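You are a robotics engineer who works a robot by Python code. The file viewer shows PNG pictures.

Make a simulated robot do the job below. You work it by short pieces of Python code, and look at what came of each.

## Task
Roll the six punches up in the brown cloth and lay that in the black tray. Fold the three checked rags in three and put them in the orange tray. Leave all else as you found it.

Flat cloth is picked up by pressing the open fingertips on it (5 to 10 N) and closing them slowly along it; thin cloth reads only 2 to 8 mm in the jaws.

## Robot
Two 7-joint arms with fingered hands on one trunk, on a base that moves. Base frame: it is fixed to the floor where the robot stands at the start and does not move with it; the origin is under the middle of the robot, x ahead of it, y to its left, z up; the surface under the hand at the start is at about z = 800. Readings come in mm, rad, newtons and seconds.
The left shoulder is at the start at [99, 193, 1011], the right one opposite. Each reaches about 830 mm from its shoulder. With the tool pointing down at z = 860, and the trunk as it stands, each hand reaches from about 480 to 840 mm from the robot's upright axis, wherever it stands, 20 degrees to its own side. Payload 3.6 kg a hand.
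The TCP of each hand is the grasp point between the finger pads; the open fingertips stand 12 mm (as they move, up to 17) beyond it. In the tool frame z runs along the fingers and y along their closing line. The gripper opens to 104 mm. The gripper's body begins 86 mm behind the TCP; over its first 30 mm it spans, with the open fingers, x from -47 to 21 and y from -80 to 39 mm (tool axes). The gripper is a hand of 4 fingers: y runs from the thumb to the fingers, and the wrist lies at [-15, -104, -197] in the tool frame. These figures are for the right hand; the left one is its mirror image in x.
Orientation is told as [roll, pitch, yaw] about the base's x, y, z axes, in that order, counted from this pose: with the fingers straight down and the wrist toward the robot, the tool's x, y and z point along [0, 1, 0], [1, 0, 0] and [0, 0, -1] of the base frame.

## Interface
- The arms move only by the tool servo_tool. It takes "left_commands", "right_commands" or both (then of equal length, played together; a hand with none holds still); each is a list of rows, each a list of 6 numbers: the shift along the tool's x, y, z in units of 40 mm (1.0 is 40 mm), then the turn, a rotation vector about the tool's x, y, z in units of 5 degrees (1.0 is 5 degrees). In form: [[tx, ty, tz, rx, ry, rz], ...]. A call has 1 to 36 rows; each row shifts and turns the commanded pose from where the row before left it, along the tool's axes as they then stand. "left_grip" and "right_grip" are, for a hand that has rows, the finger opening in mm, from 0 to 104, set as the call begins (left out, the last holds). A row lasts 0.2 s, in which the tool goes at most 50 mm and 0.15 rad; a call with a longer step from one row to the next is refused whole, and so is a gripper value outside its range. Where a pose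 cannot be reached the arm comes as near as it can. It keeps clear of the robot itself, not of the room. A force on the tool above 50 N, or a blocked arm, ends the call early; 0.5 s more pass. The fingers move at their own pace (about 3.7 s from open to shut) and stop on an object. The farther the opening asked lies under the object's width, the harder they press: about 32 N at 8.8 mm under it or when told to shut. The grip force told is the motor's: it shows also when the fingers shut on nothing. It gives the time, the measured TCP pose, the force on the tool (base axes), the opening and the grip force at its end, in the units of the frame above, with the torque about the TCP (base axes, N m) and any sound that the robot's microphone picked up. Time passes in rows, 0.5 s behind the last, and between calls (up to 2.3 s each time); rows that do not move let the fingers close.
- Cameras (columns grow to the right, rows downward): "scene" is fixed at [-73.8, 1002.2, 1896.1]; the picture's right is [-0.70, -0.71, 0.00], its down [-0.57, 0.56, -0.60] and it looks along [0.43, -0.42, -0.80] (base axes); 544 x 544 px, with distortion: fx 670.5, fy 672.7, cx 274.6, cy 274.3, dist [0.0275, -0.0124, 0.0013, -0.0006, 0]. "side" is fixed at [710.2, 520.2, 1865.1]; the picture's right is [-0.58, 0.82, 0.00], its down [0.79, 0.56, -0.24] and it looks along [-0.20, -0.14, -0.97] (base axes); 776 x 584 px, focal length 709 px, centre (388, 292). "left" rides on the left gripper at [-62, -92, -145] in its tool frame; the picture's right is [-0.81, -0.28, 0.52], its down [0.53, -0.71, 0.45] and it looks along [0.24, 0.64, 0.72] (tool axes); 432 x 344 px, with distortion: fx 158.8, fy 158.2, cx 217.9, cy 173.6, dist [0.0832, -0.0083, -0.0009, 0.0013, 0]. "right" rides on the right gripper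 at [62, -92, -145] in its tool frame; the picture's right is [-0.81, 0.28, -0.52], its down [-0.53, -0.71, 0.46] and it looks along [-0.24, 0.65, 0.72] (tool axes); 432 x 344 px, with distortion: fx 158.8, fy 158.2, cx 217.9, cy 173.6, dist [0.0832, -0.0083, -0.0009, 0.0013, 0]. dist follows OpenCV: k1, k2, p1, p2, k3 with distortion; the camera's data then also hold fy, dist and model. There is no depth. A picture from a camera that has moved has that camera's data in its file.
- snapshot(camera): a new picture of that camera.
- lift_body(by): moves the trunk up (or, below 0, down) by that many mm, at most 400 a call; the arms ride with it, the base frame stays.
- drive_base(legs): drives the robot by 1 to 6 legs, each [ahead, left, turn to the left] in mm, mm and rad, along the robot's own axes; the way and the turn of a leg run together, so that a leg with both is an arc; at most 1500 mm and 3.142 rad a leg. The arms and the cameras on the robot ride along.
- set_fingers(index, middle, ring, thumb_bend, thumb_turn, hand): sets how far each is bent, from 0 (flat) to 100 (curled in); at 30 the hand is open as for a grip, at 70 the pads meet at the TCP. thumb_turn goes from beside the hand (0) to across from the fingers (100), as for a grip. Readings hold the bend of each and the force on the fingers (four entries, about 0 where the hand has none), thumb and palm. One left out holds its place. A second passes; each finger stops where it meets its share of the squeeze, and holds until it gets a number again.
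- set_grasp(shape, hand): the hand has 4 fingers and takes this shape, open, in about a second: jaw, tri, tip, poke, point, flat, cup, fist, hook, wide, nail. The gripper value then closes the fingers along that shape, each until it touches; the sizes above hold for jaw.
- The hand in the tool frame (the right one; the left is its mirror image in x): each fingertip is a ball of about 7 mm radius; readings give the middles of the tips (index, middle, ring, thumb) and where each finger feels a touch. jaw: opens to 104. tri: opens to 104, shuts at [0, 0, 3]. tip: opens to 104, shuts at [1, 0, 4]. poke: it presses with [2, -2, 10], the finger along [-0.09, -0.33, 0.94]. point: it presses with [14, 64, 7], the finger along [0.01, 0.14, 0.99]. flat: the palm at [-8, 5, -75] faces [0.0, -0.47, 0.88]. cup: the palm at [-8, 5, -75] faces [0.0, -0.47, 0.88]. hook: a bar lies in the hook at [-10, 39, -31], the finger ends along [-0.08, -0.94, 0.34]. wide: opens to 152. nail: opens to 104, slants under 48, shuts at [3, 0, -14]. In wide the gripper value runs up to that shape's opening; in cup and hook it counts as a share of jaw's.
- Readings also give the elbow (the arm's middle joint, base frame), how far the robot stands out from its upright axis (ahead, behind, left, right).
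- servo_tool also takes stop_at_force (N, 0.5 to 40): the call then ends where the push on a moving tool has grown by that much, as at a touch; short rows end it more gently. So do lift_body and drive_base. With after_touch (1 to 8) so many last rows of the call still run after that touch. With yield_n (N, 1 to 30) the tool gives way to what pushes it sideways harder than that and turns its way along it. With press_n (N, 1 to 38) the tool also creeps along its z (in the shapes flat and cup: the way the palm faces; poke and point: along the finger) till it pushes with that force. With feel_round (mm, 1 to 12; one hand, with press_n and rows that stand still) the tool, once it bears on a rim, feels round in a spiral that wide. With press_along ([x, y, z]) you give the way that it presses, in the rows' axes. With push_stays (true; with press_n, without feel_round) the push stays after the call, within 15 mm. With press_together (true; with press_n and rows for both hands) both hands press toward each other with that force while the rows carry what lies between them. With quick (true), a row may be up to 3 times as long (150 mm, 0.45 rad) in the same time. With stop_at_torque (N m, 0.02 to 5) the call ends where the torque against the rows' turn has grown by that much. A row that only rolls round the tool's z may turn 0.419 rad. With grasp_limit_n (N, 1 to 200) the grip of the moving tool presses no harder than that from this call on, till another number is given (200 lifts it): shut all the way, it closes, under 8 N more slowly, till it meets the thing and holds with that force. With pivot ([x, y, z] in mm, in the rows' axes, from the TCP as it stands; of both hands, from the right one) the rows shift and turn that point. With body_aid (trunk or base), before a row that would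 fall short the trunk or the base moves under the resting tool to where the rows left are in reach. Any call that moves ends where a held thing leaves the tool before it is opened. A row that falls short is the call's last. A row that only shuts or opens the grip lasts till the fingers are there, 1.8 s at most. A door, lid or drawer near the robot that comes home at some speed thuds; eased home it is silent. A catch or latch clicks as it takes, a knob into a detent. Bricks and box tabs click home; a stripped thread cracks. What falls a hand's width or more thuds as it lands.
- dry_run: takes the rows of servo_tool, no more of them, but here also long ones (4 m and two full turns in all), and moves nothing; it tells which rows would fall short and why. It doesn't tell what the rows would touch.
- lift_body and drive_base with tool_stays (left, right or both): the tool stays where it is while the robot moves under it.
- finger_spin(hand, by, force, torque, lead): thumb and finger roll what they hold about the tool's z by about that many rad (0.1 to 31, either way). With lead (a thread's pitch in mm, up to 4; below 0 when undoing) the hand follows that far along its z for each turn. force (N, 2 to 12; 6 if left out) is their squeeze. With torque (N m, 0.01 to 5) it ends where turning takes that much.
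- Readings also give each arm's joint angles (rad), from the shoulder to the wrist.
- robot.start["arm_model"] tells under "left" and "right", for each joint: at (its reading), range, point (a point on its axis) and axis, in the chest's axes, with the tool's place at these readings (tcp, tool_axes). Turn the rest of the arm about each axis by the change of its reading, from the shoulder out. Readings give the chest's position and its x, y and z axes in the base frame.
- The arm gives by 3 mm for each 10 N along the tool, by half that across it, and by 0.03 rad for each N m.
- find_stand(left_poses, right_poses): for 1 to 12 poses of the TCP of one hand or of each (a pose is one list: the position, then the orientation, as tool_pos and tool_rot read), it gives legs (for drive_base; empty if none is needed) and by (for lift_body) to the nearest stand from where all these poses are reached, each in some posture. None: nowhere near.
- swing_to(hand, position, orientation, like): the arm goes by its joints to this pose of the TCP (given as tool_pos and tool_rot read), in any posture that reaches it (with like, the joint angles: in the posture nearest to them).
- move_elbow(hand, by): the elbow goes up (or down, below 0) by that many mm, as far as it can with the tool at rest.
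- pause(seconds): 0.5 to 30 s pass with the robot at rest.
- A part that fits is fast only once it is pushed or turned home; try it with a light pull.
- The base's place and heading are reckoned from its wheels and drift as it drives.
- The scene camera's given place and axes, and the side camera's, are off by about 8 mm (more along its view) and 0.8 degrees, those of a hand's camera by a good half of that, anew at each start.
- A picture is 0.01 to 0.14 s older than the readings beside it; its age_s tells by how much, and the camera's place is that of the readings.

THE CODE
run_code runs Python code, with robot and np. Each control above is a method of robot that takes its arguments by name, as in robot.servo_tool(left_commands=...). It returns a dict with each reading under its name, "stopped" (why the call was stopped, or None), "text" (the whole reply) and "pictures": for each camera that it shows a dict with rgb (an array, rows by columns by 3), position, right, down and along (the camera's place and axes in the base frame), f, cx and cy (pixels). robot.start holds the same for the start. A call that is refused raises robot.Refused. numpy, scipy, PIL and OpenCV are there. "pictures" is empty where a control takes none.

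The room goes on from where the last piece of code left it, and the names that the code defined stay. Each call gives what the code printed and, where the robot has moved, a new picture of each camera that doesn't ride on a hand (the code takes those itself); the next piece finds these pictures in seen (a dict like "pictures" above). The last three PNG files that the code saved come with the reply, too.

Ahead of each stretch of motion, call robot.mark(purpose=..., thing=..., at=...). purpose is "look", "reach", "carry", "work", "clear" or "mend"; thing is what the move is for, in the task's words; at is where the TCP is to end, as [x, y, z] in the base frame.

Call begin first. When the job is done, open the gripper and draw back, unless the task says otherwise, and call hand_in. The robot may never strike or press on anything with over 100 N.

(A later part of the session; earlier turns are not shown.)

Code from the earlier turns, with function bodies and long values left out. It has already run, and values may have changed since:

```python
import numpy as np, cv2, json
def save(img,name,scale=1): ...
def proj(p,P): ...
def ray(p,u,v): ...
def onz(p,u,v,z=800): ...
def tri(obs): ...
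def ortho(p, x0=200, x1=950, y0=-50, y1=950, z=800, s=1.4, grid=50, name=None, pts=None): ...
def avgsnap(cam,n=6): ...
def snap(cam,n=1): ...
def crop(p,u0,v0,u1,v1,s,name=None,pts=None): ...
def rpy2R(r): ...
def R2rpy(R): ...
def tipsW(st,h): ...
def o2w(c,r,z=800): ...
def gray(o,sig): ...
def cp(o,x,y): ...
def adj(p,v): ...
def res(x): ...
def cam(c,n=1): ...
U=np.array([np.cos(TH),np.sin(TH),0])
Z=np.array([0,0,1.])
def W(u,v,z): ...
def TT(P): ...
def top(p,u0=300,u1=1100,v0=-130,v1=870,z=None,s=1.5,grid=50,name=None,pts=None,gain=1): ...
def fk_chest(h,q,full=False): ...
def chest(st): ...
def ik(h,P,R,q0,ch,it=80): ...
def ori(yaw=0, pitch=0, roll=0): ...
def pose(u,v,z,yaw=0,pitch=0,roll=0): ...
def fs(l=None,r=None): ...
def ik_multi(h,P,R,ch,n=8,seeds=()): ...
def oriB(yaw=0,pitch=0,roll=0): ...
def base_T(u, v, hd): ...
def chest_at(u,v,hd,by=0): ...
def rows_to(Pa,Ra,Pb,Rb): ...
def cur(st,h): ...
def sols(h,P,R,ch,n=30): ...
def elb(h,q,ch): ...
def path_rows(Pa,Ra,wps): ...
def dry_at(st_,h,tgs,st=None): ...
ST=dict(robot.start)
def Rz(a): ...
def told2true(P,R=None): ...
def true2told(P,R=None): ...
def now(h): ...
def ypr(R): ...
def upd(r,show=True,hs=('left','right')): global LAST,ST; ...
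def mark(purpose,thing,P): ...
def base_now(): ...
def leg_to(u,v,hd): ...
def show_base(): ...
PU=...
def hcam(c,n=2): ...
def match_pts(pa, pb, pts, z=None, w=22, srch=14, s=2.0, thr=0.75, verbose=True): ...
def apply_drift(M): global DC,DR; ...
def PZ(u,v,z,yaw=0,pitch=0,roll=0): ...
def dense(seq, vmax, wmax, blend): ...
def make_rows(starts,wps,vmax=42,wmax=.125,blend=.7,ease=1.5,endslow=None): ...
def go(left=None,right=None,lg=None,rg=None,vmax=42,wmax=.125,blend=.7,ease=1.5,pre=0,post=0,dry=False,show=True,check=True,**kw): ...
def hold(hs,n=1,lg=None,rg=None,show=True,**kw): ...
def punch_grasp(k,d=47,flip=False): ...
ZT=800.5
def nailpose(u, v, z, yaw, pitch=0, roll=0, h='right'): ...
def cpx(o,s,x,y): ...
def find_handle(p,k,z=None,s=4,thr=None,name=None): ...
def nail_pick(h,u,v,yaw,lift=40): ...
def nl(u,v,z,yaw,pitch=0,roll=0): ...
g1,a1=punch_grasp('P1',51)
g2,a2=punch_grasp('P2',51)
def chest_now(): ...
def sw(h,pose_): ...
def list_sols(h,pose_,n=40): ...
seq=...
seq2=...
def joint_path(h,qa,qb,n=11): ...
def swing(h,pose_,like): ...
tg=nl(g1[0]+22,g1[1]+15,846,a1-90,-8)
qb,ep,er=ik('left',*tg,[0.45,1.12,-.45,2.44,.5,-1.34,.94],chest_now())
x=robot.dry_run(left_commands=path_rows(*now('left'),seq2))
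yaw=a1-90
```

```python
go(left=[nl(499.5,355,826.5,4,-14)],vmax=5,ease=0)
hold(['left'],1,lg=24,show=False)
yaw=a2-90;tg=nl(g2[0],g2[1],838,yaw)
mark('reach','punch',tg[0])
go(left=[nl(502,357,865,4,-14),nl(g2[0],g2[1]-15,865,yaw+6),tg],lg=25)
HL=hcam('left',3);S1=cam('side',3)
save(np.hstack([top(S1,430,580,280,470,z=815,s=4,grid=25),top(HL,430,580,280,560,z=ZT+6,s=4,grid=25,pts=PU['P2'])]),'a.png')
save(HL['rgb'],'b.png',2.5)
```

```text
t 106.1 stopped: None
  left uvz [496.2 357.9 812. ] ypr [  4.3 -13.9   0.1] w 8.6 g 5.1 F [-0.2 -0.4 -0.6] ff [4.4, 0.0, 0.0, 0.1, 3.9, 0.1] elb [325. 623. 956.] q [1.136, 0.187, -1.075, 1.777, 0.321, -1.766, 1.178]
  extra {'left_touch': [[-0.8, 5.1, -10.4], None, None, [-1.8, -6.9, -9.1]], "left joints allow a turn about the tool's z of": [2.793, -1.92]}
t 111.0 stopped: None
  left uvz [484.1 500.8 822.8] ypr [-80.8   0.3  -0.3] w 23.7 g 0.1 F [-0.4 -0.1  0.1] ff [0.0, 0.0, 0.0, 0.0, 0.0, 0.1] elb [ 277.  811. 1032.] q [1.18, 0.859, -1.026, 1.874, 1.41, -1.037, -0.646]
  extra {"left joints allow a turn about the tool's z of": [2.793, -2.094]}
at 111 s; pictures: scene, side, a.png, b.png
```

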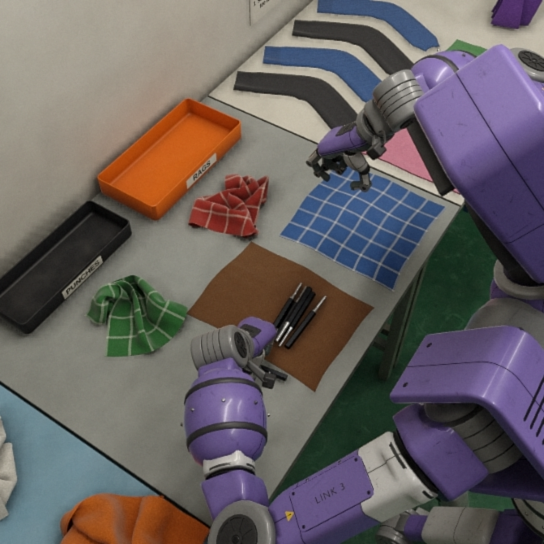

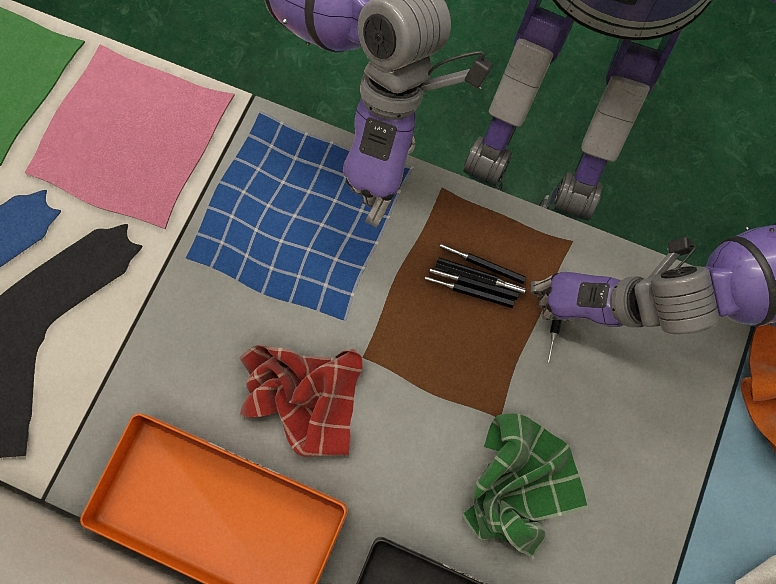

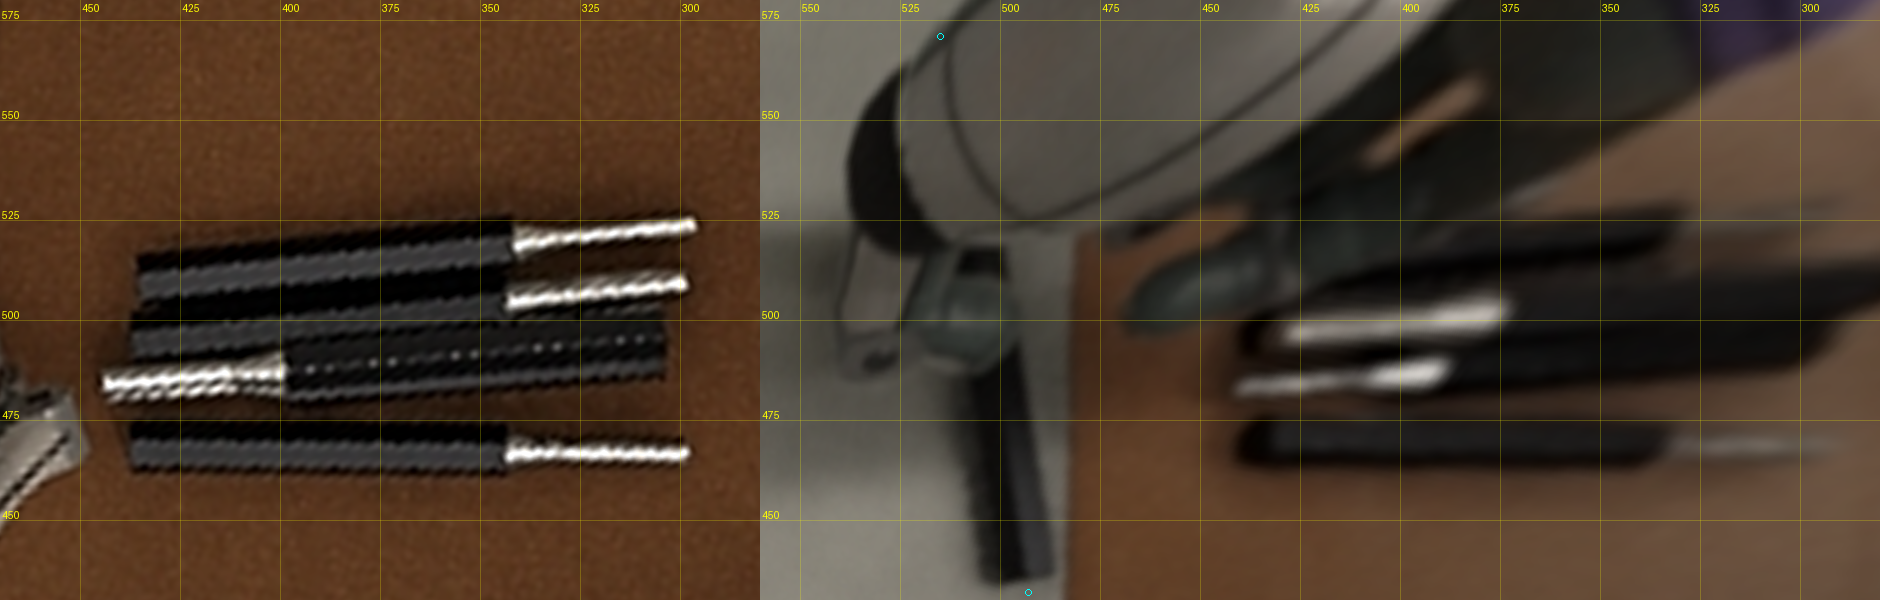

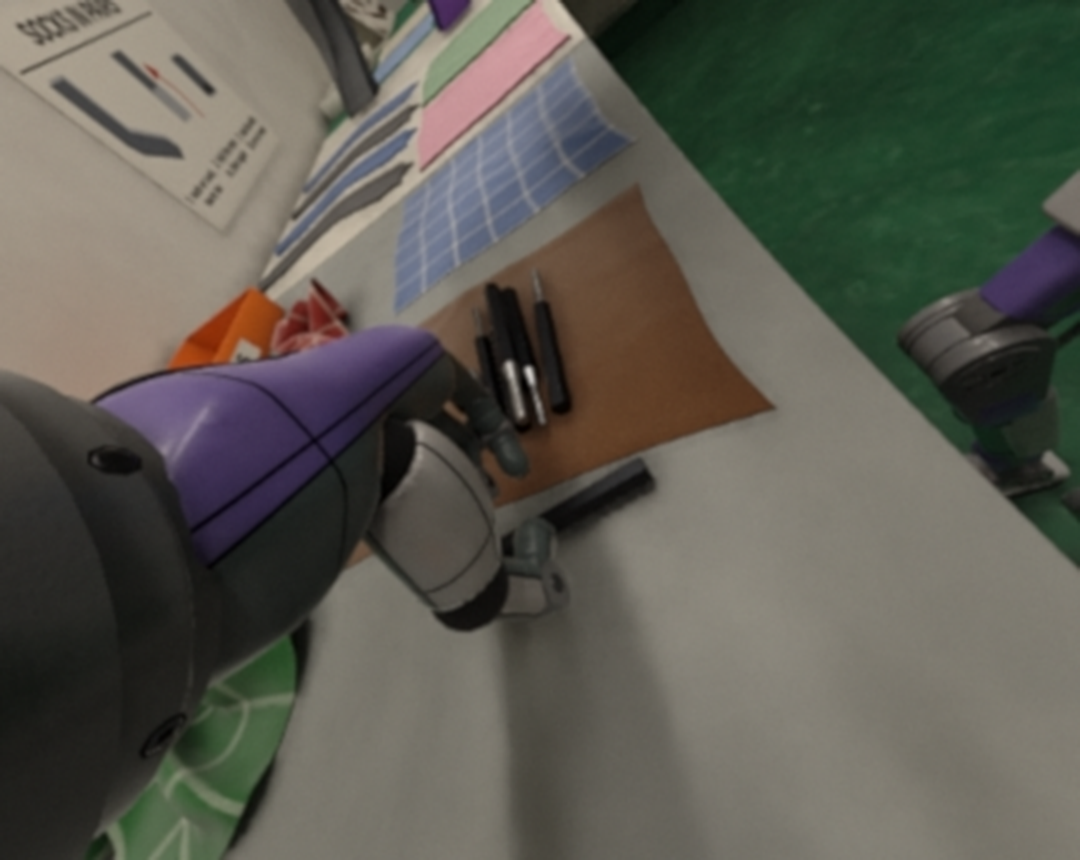

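```python
yaw=a2-90
mark('reach','punch',nl(483.5,503,808,yaw)[0])
go(left=[nl(483.5,503,811.5,yaw)],vmax=15,show=False)
hold(['left'],5,press_n=3)
hold(['left'],4,grasp_limit_n=5,press_n=3,lg=0)
if ST['left_gripper_width']>5:
    P,R=now('left');tgt=nl(515,355,834,4,-18);mark('carry','punch',tgt[0])
    go(left=[(P+Z*40,R)],vmax=8,ease=0)
    if LAST['stopped'] is None:
        go(left=[nl(488,485,866,yaw+8),nl(513,362,866,2,-17),tgt],vmax=26,wmax=.1,ease=3)
        HL=hcam('left',3);S1=cam('side',3)
        save(np.hstack([top(S1,430,560,280,470,z=826,s=4,grid=25),top(HL,430,560,280,470,z=826,s=4,grid=25)]),'a.png')
```

```text
t 113.6 stopped: None
  left uvz [486.7 502.4 793.2] ypr [-80.7   0.2   0.1] w 24.4 g 0.0 F [-0.4 -0.4  2.5] ff [0.1, 0.1, 0.1, 0.1, 0.1, 0.0] elb [ 274.  804. 1021.] q [1.138, 0.834, -1.042, 1.81, 1.388, -0.99, -0.705]
  extra {'left_mean force': [-0.23, -0.45, 0.97], 'right_mean force': [0.05, -0.08, 0.18], "left joints allow a turn about the tool's z of": [2.793, -2.967]}
t 115.8 stopped: None
  left uvz [486.5 502.5 792.1] ypr [-80.7   0.1   0.1] w 12.6 g 4.8 F [-0.6 -0.4  2.7] ff [4.9, 0.0, 0.0, 0.0, 3.4, 0.0] elb [ 274.  804. 1021.] q [1.138, 0.833, -1.042, 1.806, 1.386, -0.99, -0.707]
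  extra {'left_mean force': [-0.13, -0.72, 2.32], 'left_touch': [[-3.4, 10.9, -10.6], None, None, [-3.1, -6.4, -14.2]], 'right_mean force': [0.09, -0.1, 0.17], "left joints allow a turn about the tool's z of": [2.793, -2.967]}
t 117.2 stopped: None
  left uvz [486.5 503.1 831.2] ypr [-81.2  -0.    0.1] w 10.1 g 5.1 F [-0.6 -0.5 -1.1] ff [2.6, 0.0, 0.0, 0.1, 2.9, 0.0] elb [ 279.  812. 1034.] q [1.189, 0.86, -1.011, 1.883, 1.415, -1.061, -0.646]
  extra {'left_touch': [[-0.3, 6.4, -8.8], None, None, [-3.1, -5.5, -9.9]], "left joints allow a turn about the tool's z of": [2.793, -2.793]}
t 121.5 stopped: None
  left uvz [510.4 357.3 819. ] ypr [  4.1 -18.    0.4] w 10.1 g 5.1 F [-0.  -0.5 -0.5] ff [3.3, 0.1, 0.0, 0.1, 3.1, 0.0] elb [354. 628. 987.] q [1.281, 0.206, -1.15, 1.684, 0.522, -1.723, 1.229]
  extra {'left_touch': [[0.2, 6.8, -8.6], None, None, [-1.9, -5.6, -8.3]], "left joints allow a turn about the tool's z of": [2.443, -1.745]}
at 122 s; pictures: scene, side, a.png
```

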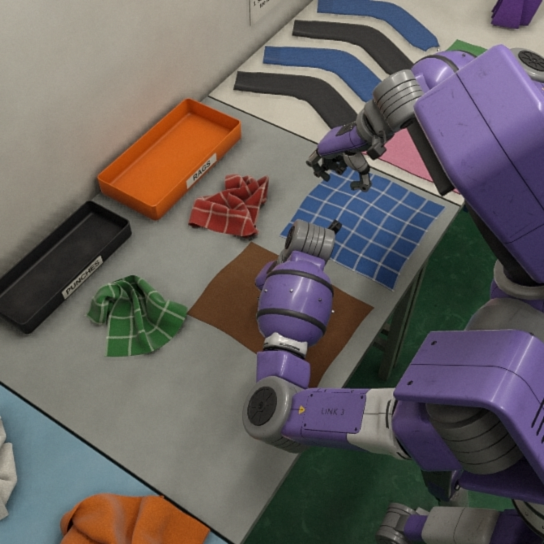

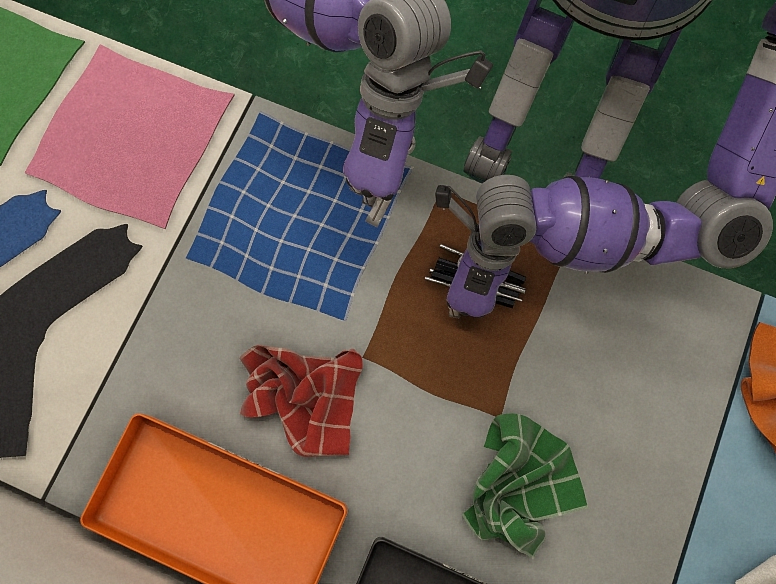

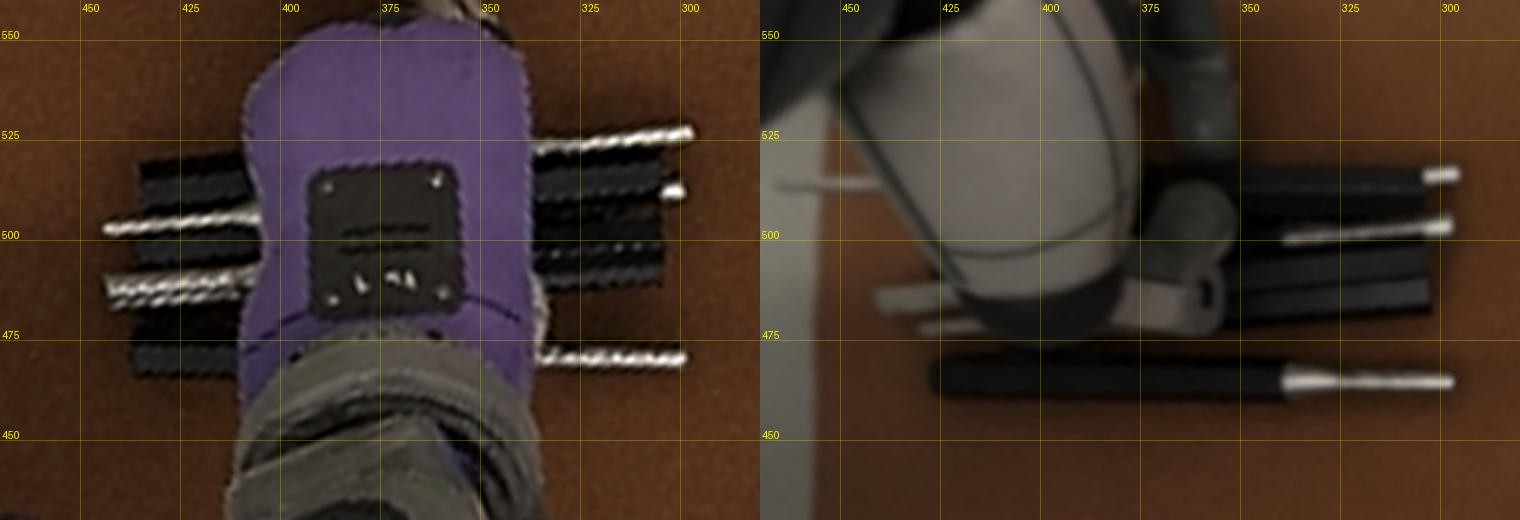

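```python
go(left=[nl(515,355,828,4,-18)],vmax=5,ease=0,show=False)
hold(['left'],1,lg=24,show=False)
mark('reach','brown cloth',W(413,450,814))
go(left=[nl(518,357,868,4,-18),PZ(450,465,880,-8,-6)],lg=60)
upd(robot.set_grasp(shape='jaw',hand='left'),show=False)
S1=cam('side',3);S2=cam('scene',3)
save(np.hstack([top(S1,360,580,240,500,z=812,s=4,grid=25),crop(S2,240,260,350,370,8)]),'a.png')
list_sols('right',PZ(440,270,900,10,-5),25)
```

```text
t 125.2 stopped: None
  left uvz [448.7 464.  879.3] ypr [-7.8 -6.2 -0.1] w 59.6 g 0.0 F [-0.3 -0.6  0. ] ff [0.1, 0.1, 0.0, 0.0, 0.0, 0.0] elb [ 306.  760. 1004.] q [1.197, 0.656, -1.1, 2.339, 0.503, -1.728, 1.161]
  extra {"left joints allow a turn about the tool's z of": [4.189, -0.349]}
[-0.81  2.28  0.86  2.46  0.69 -1.11  1.7 ] [ 333.  -16. 1238.]
[-0.75  2.32  0.8   2.46  0.69 -1.08  1.74] [ 337.   -9. 1251.]
[-0.67  2.38  0.7   2.46  0.67 -1.02  1.82] [ 342.    3. 1271.]
[-0.6   2.45  0.61  2.46  0.64 -0.96  1.91] [ 347.   19. 1291.]
[-0.53  2.54  0.52  2.46  0.61 -0.9   2.02] [ 352.   40. 1314.]
[ 0.73  0.54 -0.47  2.46  0.42 -1.86  0.63] [216.  56. 933.]
[ 0.87  0.72 -0.64  2.46  0.52 -1.76  0.83] [236.  13. 973.]
[ 0.96  0.8  -0.75  2.46  0.57 -1.7   0.92] [247.  -4. 996.]
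[ 0.99  0.82 -0.79  2.46  0.58 -1.68  0.95] [ 250.   -9. 1003.]
[-0.63  2.41  0.66  2.46 -2.48  0.99 -1.28] [ 345.   10. 1281.]
[ 0.67  0.43 -0.38  2.46 -2.8   1.91 -2.65] [205.  86. 913.]
[ 1.3   0.96 -1.14  2.46 -2.49  1.54 -1.98] [ 275.  -34. 1064.]
[ 1.51  1.   -1.37  2.46 -2.46  1.46 -1.88] [ 288.  -41. 1098.]
[ 2.29  0.88 -2.23  2.46 -2.44  1.14 -1.48] [ 330.  -21. 1227.]
[ 2.44  0.79 -2.4   2.46 -2.46  1.05 -1.36] [ 340.   -3. 1262.]
at 128 s; pictures: scene, side, a.png
```

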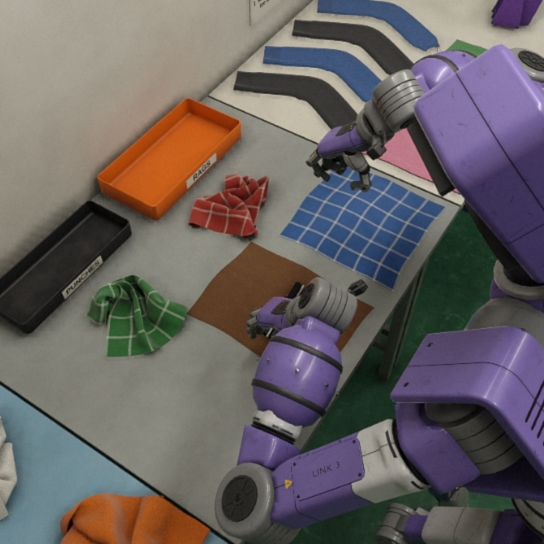

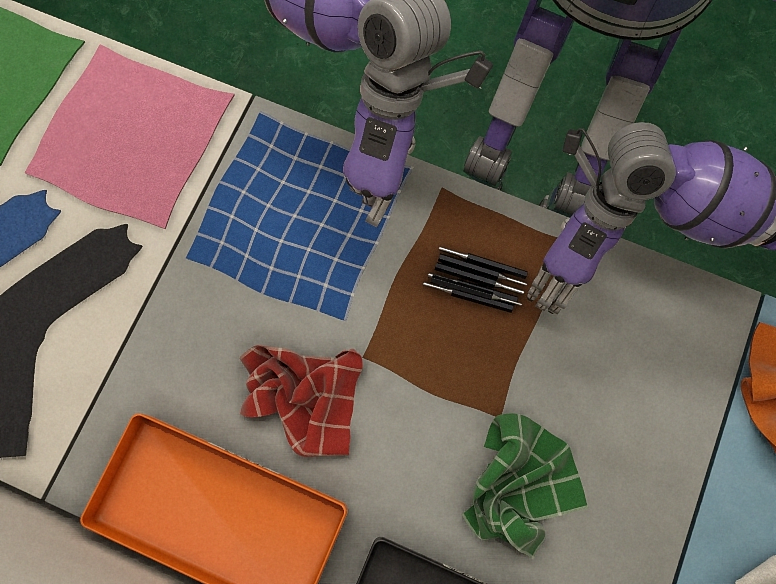

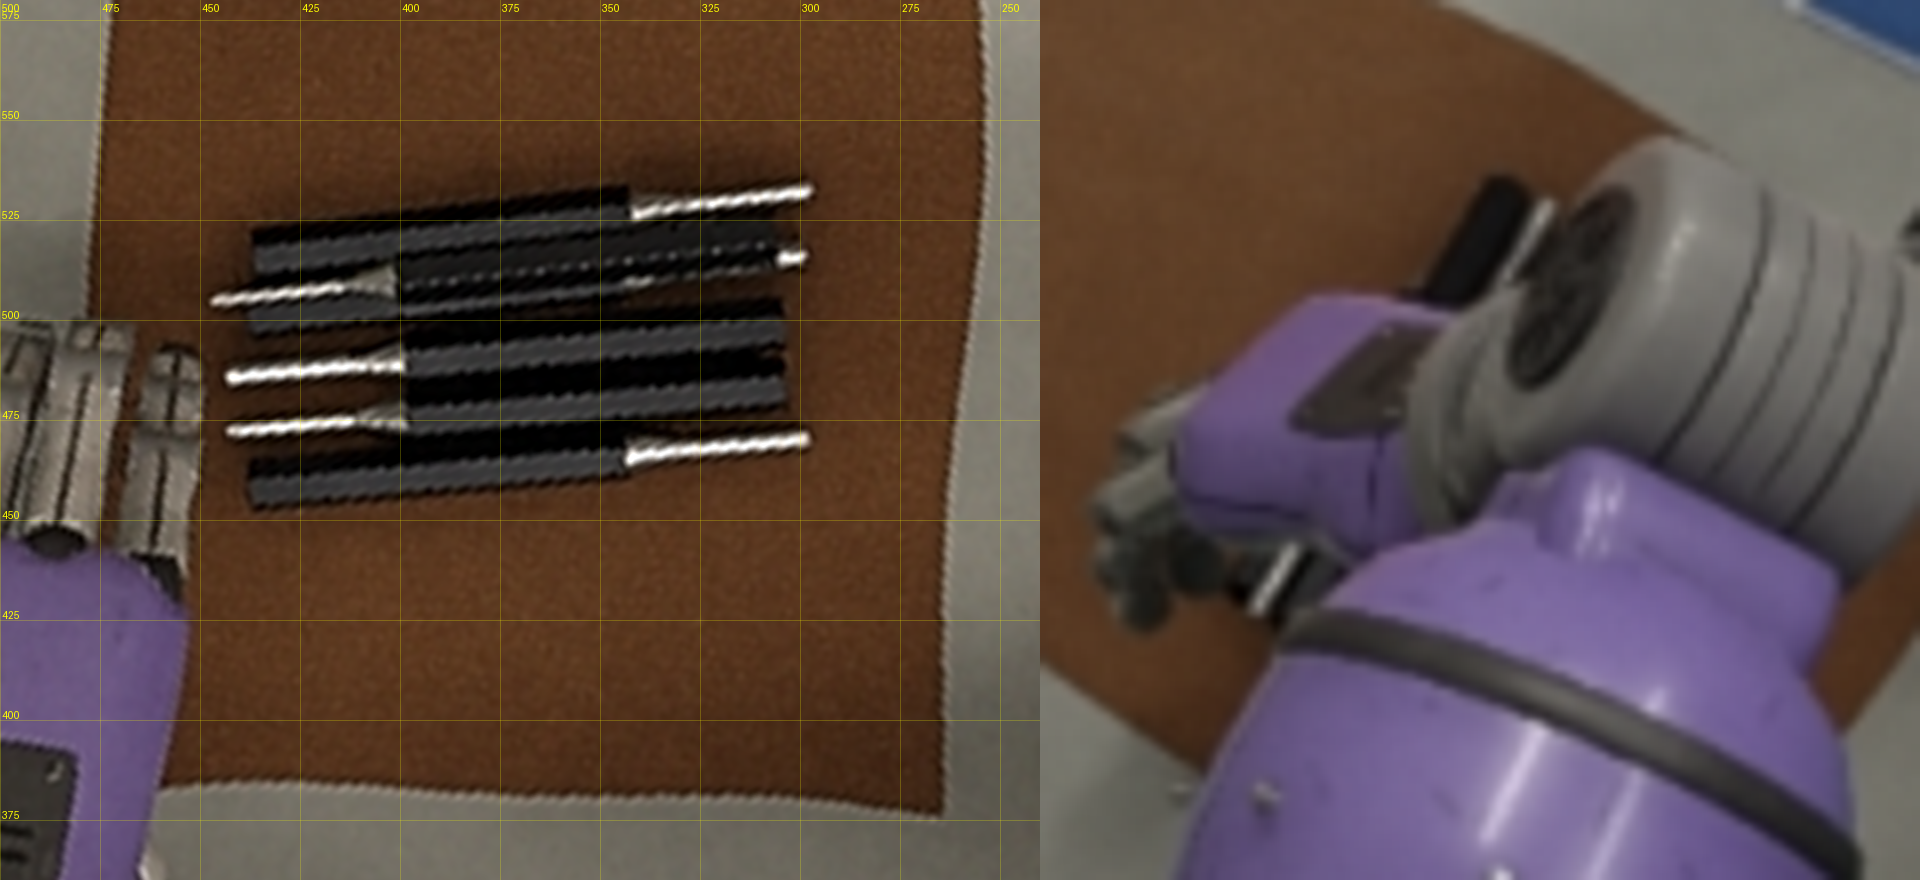

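```python
tg=PZ(470,255,900,10,-5)
qb,ep,er=ik('right',*tg,[1.3,.9,-1.15,2.35,.62,-1.55,1.1],chest_now());print(qb.round(2),ep,er,ST['right_joint angles'])
joint_path('right',ST['right_joint angles'],qb)
# could the present posture do the job instead?
x=robot.dry_run(right_commands=path_rows(*now('right'),[PZ(470,255,900,10,-5),PZ(413,295,814,10),PZ(485,295,870,10,-15),PZ(545,295,840,10,-20),PZ(545,295,880,60,0),PZ(545,295,880,90,0)]));print(x['text'][:300])
```

```text
[ 1.31  0.97 -1.09  2.36  0.7  -1.46  1.07] 0.0078155838649565 3.792652923508512e-05 [1.845, 1.011, -1.126, 2.274, -1.936, 1.653, -2.011]
0.0 [ 493.  226. 1041.] [ 2. -8. -0.] [ 304.  -45. 1167.]
0.1 [ 452.  320. 1043.] [  3. -20.  29.] [ 303.  -44. 1157.]
0.2 [ 416.  392. 1087.] [  9. -39.  60.] [ 302.  -44. 1147.]
0.3 [ 408.  431. 1152.] [ 33. -57. 105.] [ 300.  -43. 1137.]
0.4 [ 437.  437. 1210.] [ 85. -57. 177.] [ 298.  -42. 1127.]
0.5 [ 492.  417. 1232.] [ 109.  -33. -138.] [ 295.  -42. 1117.]
0.6 [ 551.  384. 1207.] [ 109.   -5. -111.] [ 292.  -41. 1107.]
0.7 [ 588.  347. 1141.] [ 94.  20. -82.] [ 288.  -40. 1097.]
0.8 [ 587.  313. 1052.] [ 64.  29. -44.] [ 283.  -40. 1088.]
0.9 [544. 283. 965.] [ 32.  18. -13.] [ 278.  -39. 1078.]
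1.0 [470. 255. 900.] [10. -5. -0.] [ 273.  -38. 1069.]
right hand would fall short: row 2, 5, 6 (row 2: joint 5 at its end (1 is at the shoulder); short by 17.0 mm and 0.017 rad; another posture of the arm reaches the last pose; with body_aid the robot looks for a place from which the rows are in reach)
right fingertips at the last pose, as now bent (ba
at 130 s; pictures: scene, side
```

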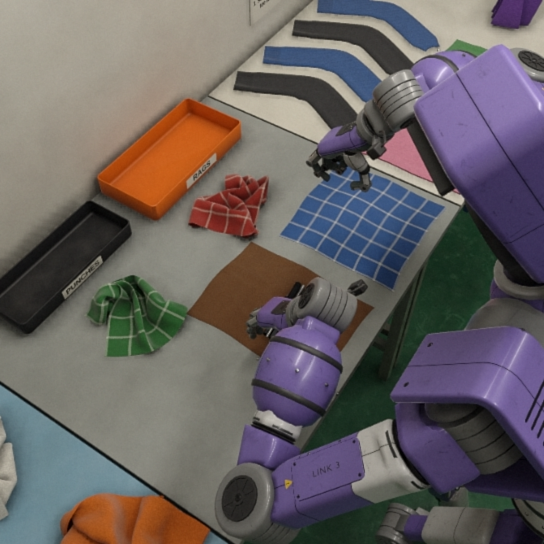

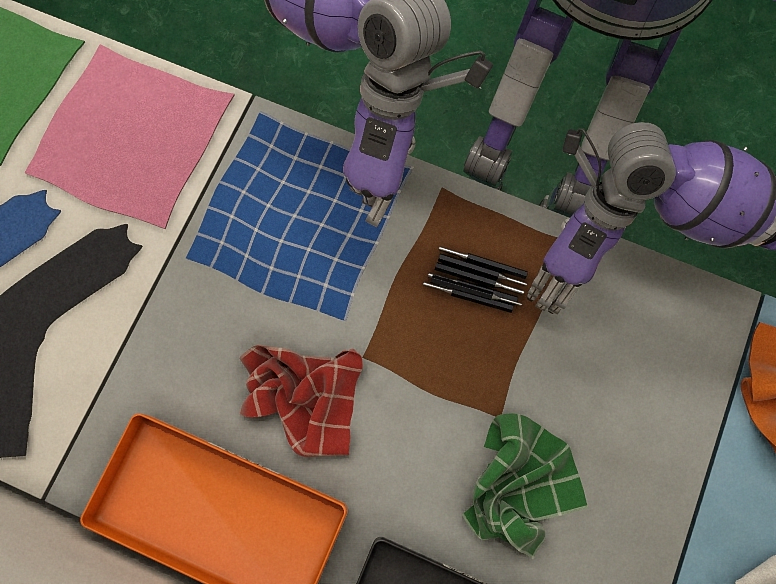

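```python
mark('reach','brown cloth',tg[0])
try:
    swing('right',tg,qb)
except robot.Refused as e: print('refused',e)
```

```text
t 135.1 stopped: None
  right uvz [470.1 254.8 900.4] ypr [10.  -5.   0.2] w 40.7 g 0.1 F [0.  0.  0.1] ff [0.0, 0.0, 0.1, 0.1, 0.1, 0.0] elb [ 270.  -37. 1062.] q [1.258, 0.963, -1.04, 2.361, 0.698, -1.478, 1.042]
at 135 s; pictures: scene, side
```

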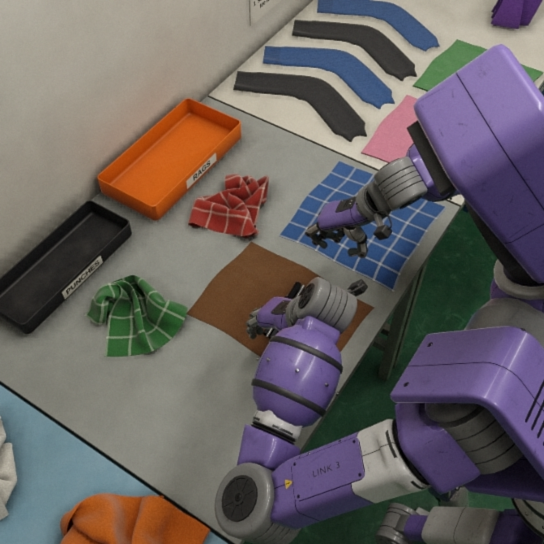

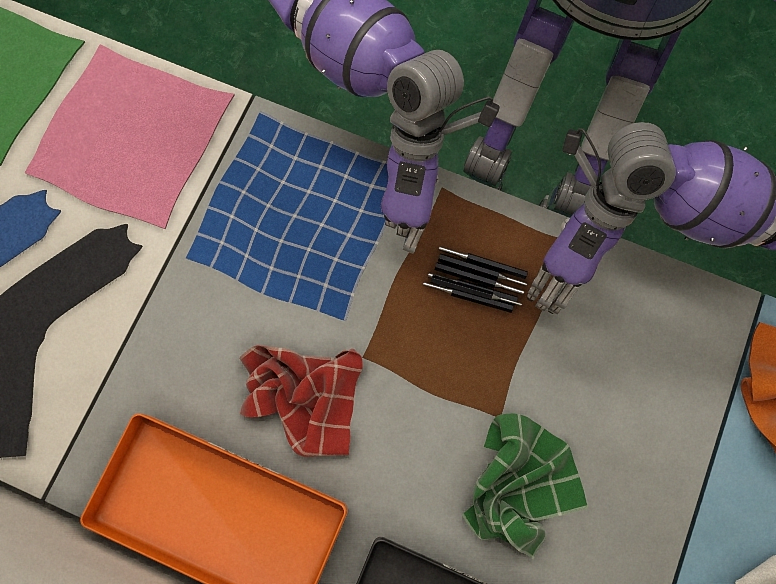

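```python
upd(robot.set_grasp(shape='jaw',hand='right'),show=False)
mark('reach','brown cloth',W(413,295,814))
go(left=[PZ(418,453,845,-10),PZ(415,452,821,-10)],right=[PZ(416,293,845,10),PZ(413,294,821,10)],lg=36,rg=36,vmax=11,grasp_limit_n=30)
print(ST['left_fingertips'],ST['right_fingertips'])
HL=hcam('left',2);HR=hcam('right',2)
TL=[TT(told2true(p)) for p in tipsW(ST,'left')];TR=[TT(told2true(p)) for p in tipsW(ST,'right')]
save(np.hstack([top(HL,340,500,340,520,s=4,grid=25,pts=TL),top(HR,340,500,230,410,s=4,grid=25,pts=TR)]),'a.png')
```

```text
t 141.2 stopped: None
  left uvz [416.  452.6 821.1] ypr [-9.7  0.2  0. ] w 37.2 g 0.2 F [-0.3 -0.4 -0.1] ff [0.0, 0.0, 0.0, 0.0, 0.0, 0.0] elb [268. 768. 978.] q [1.038, 0.689, -1.286, 2.365, 0.14, -1.583, 1.232]
  right uvz [412.9 293.5 820.9] ypr [10.  -0.3  0. ] w 35.7 g 0.0 F [-0.1  0.   0.4] ff [0.1, 0.1, 0.0, 0.1, 0.0, 0.0] elb [ 241.  -20. 1010.] q [1.021, 0.89, -1.253, 2.424, 0.197, -1.442, 1.222]
  extra {"left joints allow a turn about the tool's z of": [4.712, -0.524], "right joints allow a turn about the tool's z of": [0.524, -4.712]}
[[-6.0, 24.9, 4.2], [11.1, 25.1, 4.5], [27.9, 27.2, 0.3], [0.0, -26.3, 3.5]] [[5.6, 24.7, 3.4], [-10.8, 24.8, 3.9], [-28.0, 25.9, 0.3], [-0.3, -26.2, 3.3]]
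at 141 s; pictures: scene, side, a.png
```

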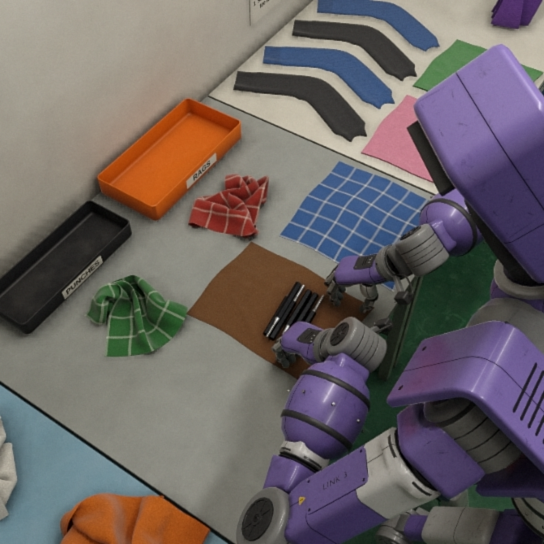

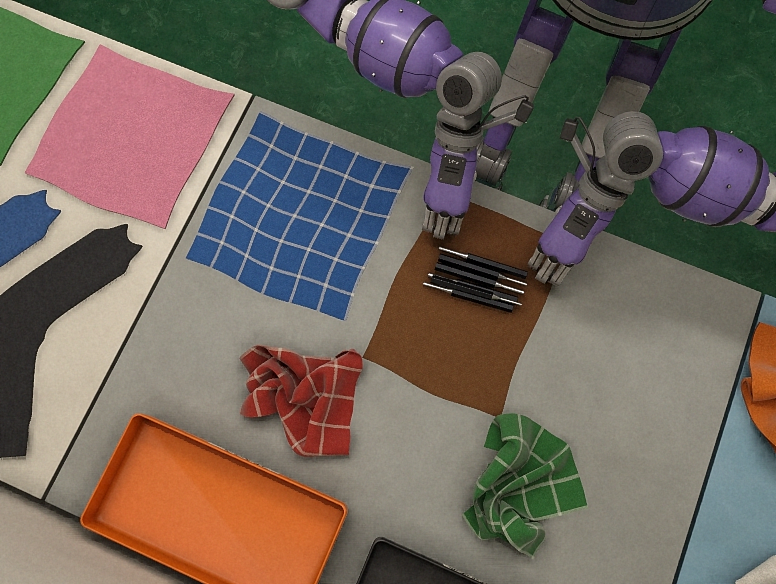

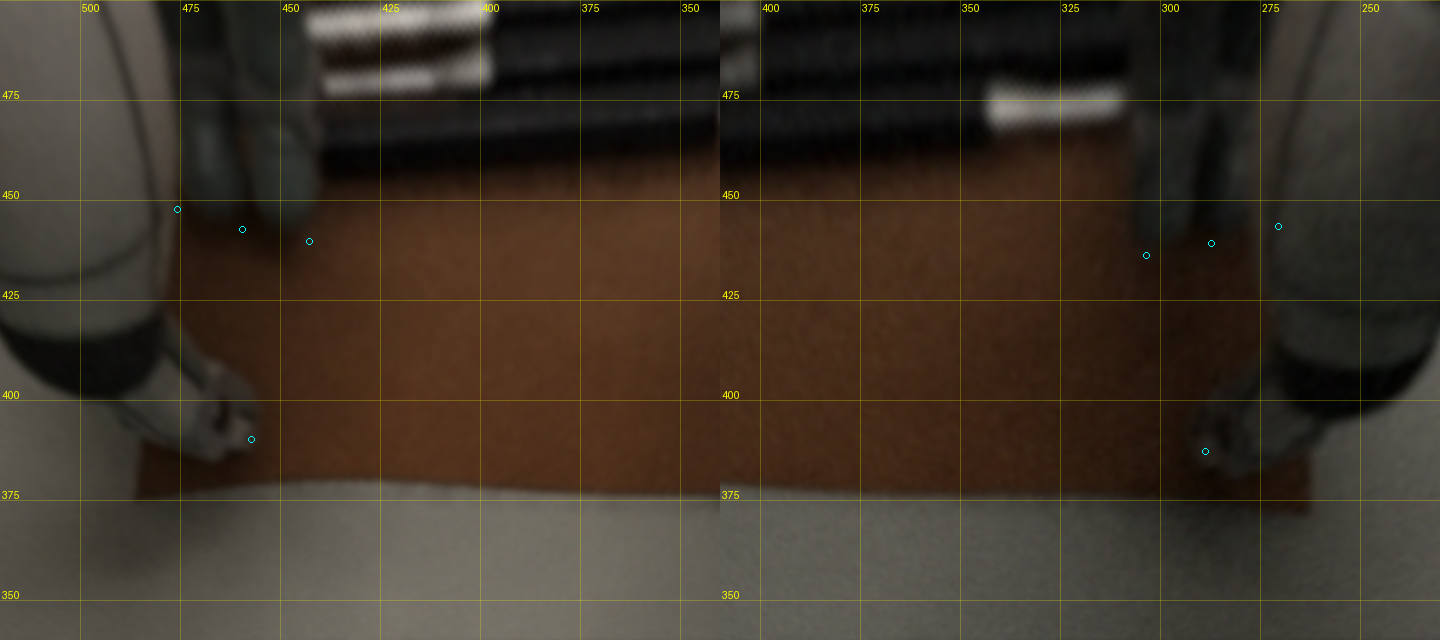

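```python
go(left=[PZ(414,452,816,-10)],right=[PZ(411.5,294,816,10)],vmax=6,ease=0,post=5,press_n=7)
mark('work','brown cloth',W(427,295,812))
def shift_rows(h,d,n):
    R=now(h)[1];return [[float(x) for x in np.r_[R.T@d/n/40,0,0,0]]]*n
Z0=[[0.]*6]
r=robot.servo_tool(left_commands=shift_rows('left',U*14,7)+Z0*3,right_commands=shift_rows('right',U*14,7)+Z0*3,left_grip=0,right_grip=0,press_n=7)
upd(r);print(ST['left_fingertips'],ST['right_fingertips'])
HL=hcam('left',2);HR=hcam('right',2)
save(np.hstack([crop(HL,130,120,350,320,4),crop(HR,80,120,300,320,4)]),'a.png')
```

```text
t 142.9 stopped: None
  left uvz [414.1 451.1 812.5] ypr [-10.3   0.3  -0. ] w 35.1 g 0.1 F [ 0.1 -1.   6.6] ff [0.0, 0.0, 0.0, 0.1, 0.0, 0.1] elb [263. 768. 975.] q [1.021, 0.691, -1.297, 2.347, 0.115, -1.553, 1.229]
  right uvz [412.1 294.4 812.7] ypr [10.1  0.3 -0.2] w 33.8 g 0.0 F [-0.3 -0.8  8.1] ff [0.0, 0.0, 0.0, 0.0, 0.3, 0.0] elb [ 237.  -18. 1006.] q [0.998, 0.883, -1.265, 2.407, 0.155, -1.426, 1.225]
  extra {'left_mean force': [0.12, -0.78, 6.83], 'right_mean force': [-0.06, -0.78, 7.19], 'right_touch': [None, None, None, [3.2, -28.7, 13.3]], "left joints allow a turn about the tool's z of": [4.712, -0.524], "right joints allow a turn about the tool's z of": [0.698, -4.887]}
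t 145.4 stopped: None
  left uvz [427.9 451.  812.3] ypr [-10.3   0.3  -0.1] w 0.0 g 30.2 F [-0.7 -1.8  5.6] ff [0.1, 0.1, 0.1, 0.1, 0.2, 0.0] elb [267. 767. 978.] q [1.038, 0.686, -1.276, 2.311, 0.147, -1.525, 1.21]
  right uvz [425.5 294.4 811.5] ypr [10.1  0.5 -0.1] w 0.0 g 30.3 F [-6.9 -4.1  3.5] ff [0.1, 0.0, 0.0, 0.1, 0.0, 0.0] elb [ 241.  -16. 1007.] q [1.016, 0.874, -1.25, 2.368, 0.182, -1.398, 1.208]
  extra {'left_mean force': [-1.03, -1.93, 6.19], 'right_mean force': [-0.85, -0.36, 5.94], "left joints allow a turn about the tool's z of": [4.538, -1.047], "right joints allow a turn about the tool's z of": [0.698, -4.538]}
[[-5.3, 2.0, 4.1], [10.4, 1.1, 4.9], [28.2, 0.4, 0.7], [1.0, -9.6, 3.1]] [[5.5, 0.9, 3.6], [-9.9, -4.7, 1.9], [-27.0, -0.6, -0.6], [0.7, -11.7, 2.2]]
at 146 s; pictures: scene, side, a.png
```

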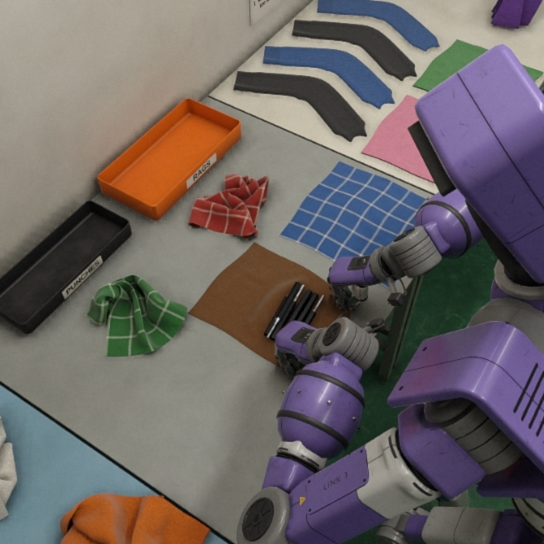

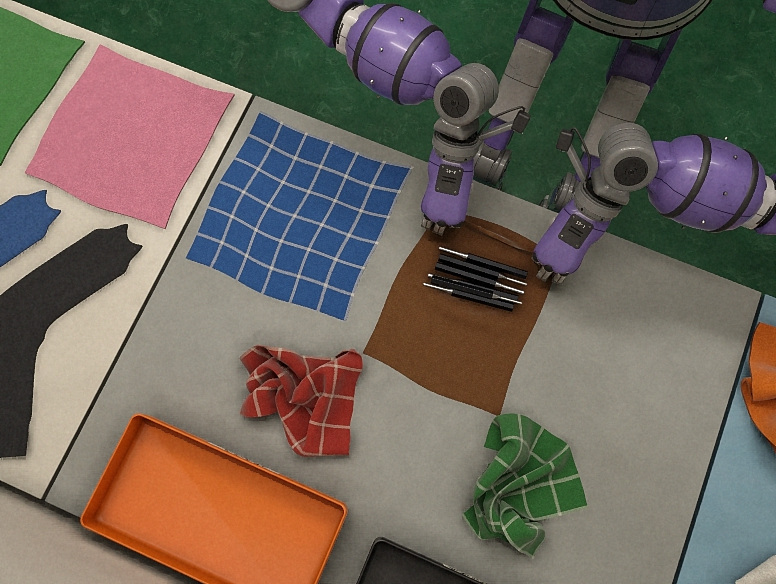

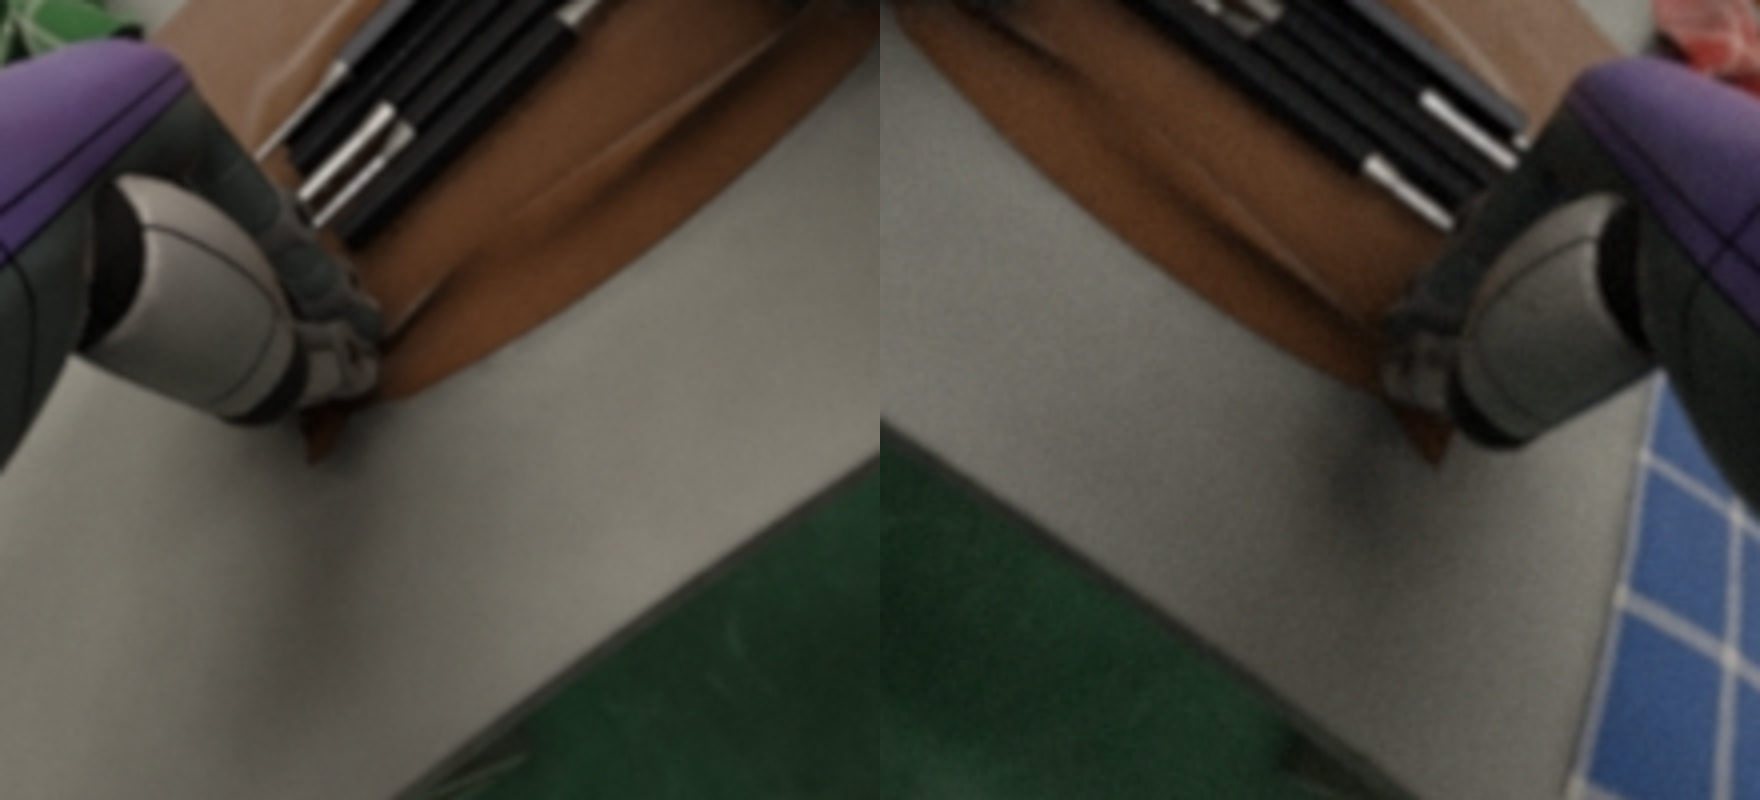

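```python
mark('work','brown cloth',W(447,295,842))
go(left=[PZ(432,451,826,-10),PZ(447,451,842,-10,-4)],right=[PZ(430,294.5,826,10),PZ(449,294.5,842,10,-4)],vmax=8,ease=0)
print(ST['left_fingertips'],ST['right_fingertips'])
def look(n=2,name='a.png'):
    global HL,HR,S1,S2
    HL=hcam('left',n);HR=hcam('right',n);S1=cam('side',n);S2=cam('scene',n)
    save(np.hstack([HL['rgb'],HR['rgb']]),name,2.2)
look()
crop(S1,370,170,600,370,5,'b.png');
```

```text
t 147.6 stopped: None
  left uvz [446.6 452.  839.2] ypr [-9.8 -4.2  0.3] w 0.0 g 30.5 F [-0.2 -1.1  0.1] ff [0.1, 0.0, 0.0, 0.0, 0.1, 0.1] elb [292. 757. 988.] q [1.127, 0.646, -1.187, 2.283, 0.351, -1.614, 1.148]
  right uvz [449.3 293.8 839.8] ypr [ 9.6 -4.2  0.1] w 0.0 g 30.1 F [-0.2  0.5  0. ] ff [0.0, 0.0, 0.0, 0.1, 0.1, 0.0] elb [ 268.   -8. 1017.] q [1.129, 0.836, -1.164, 2.328, 0.424, -1.478, 1.133]
  extra {"left joints allow a turn about the tool's z of": [4.189, -0.524], "right joints allow a turn about the tool's z of": [0.698, -4.189]}
[[-5.3, 2.0, 4.1], [10.4, 1.1, 4.9], [28.2, 0.4, 0.7], [-0.6, -8.7, 4.1]] [[7.2, 2.5, 3.5], [-11.3, -4.6, 3.4], [-27.0, -0.6, -0.6], [1.4, -9.3, 2.4]]
at 150 s; pictures: scene, side, a.png, b.png
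```

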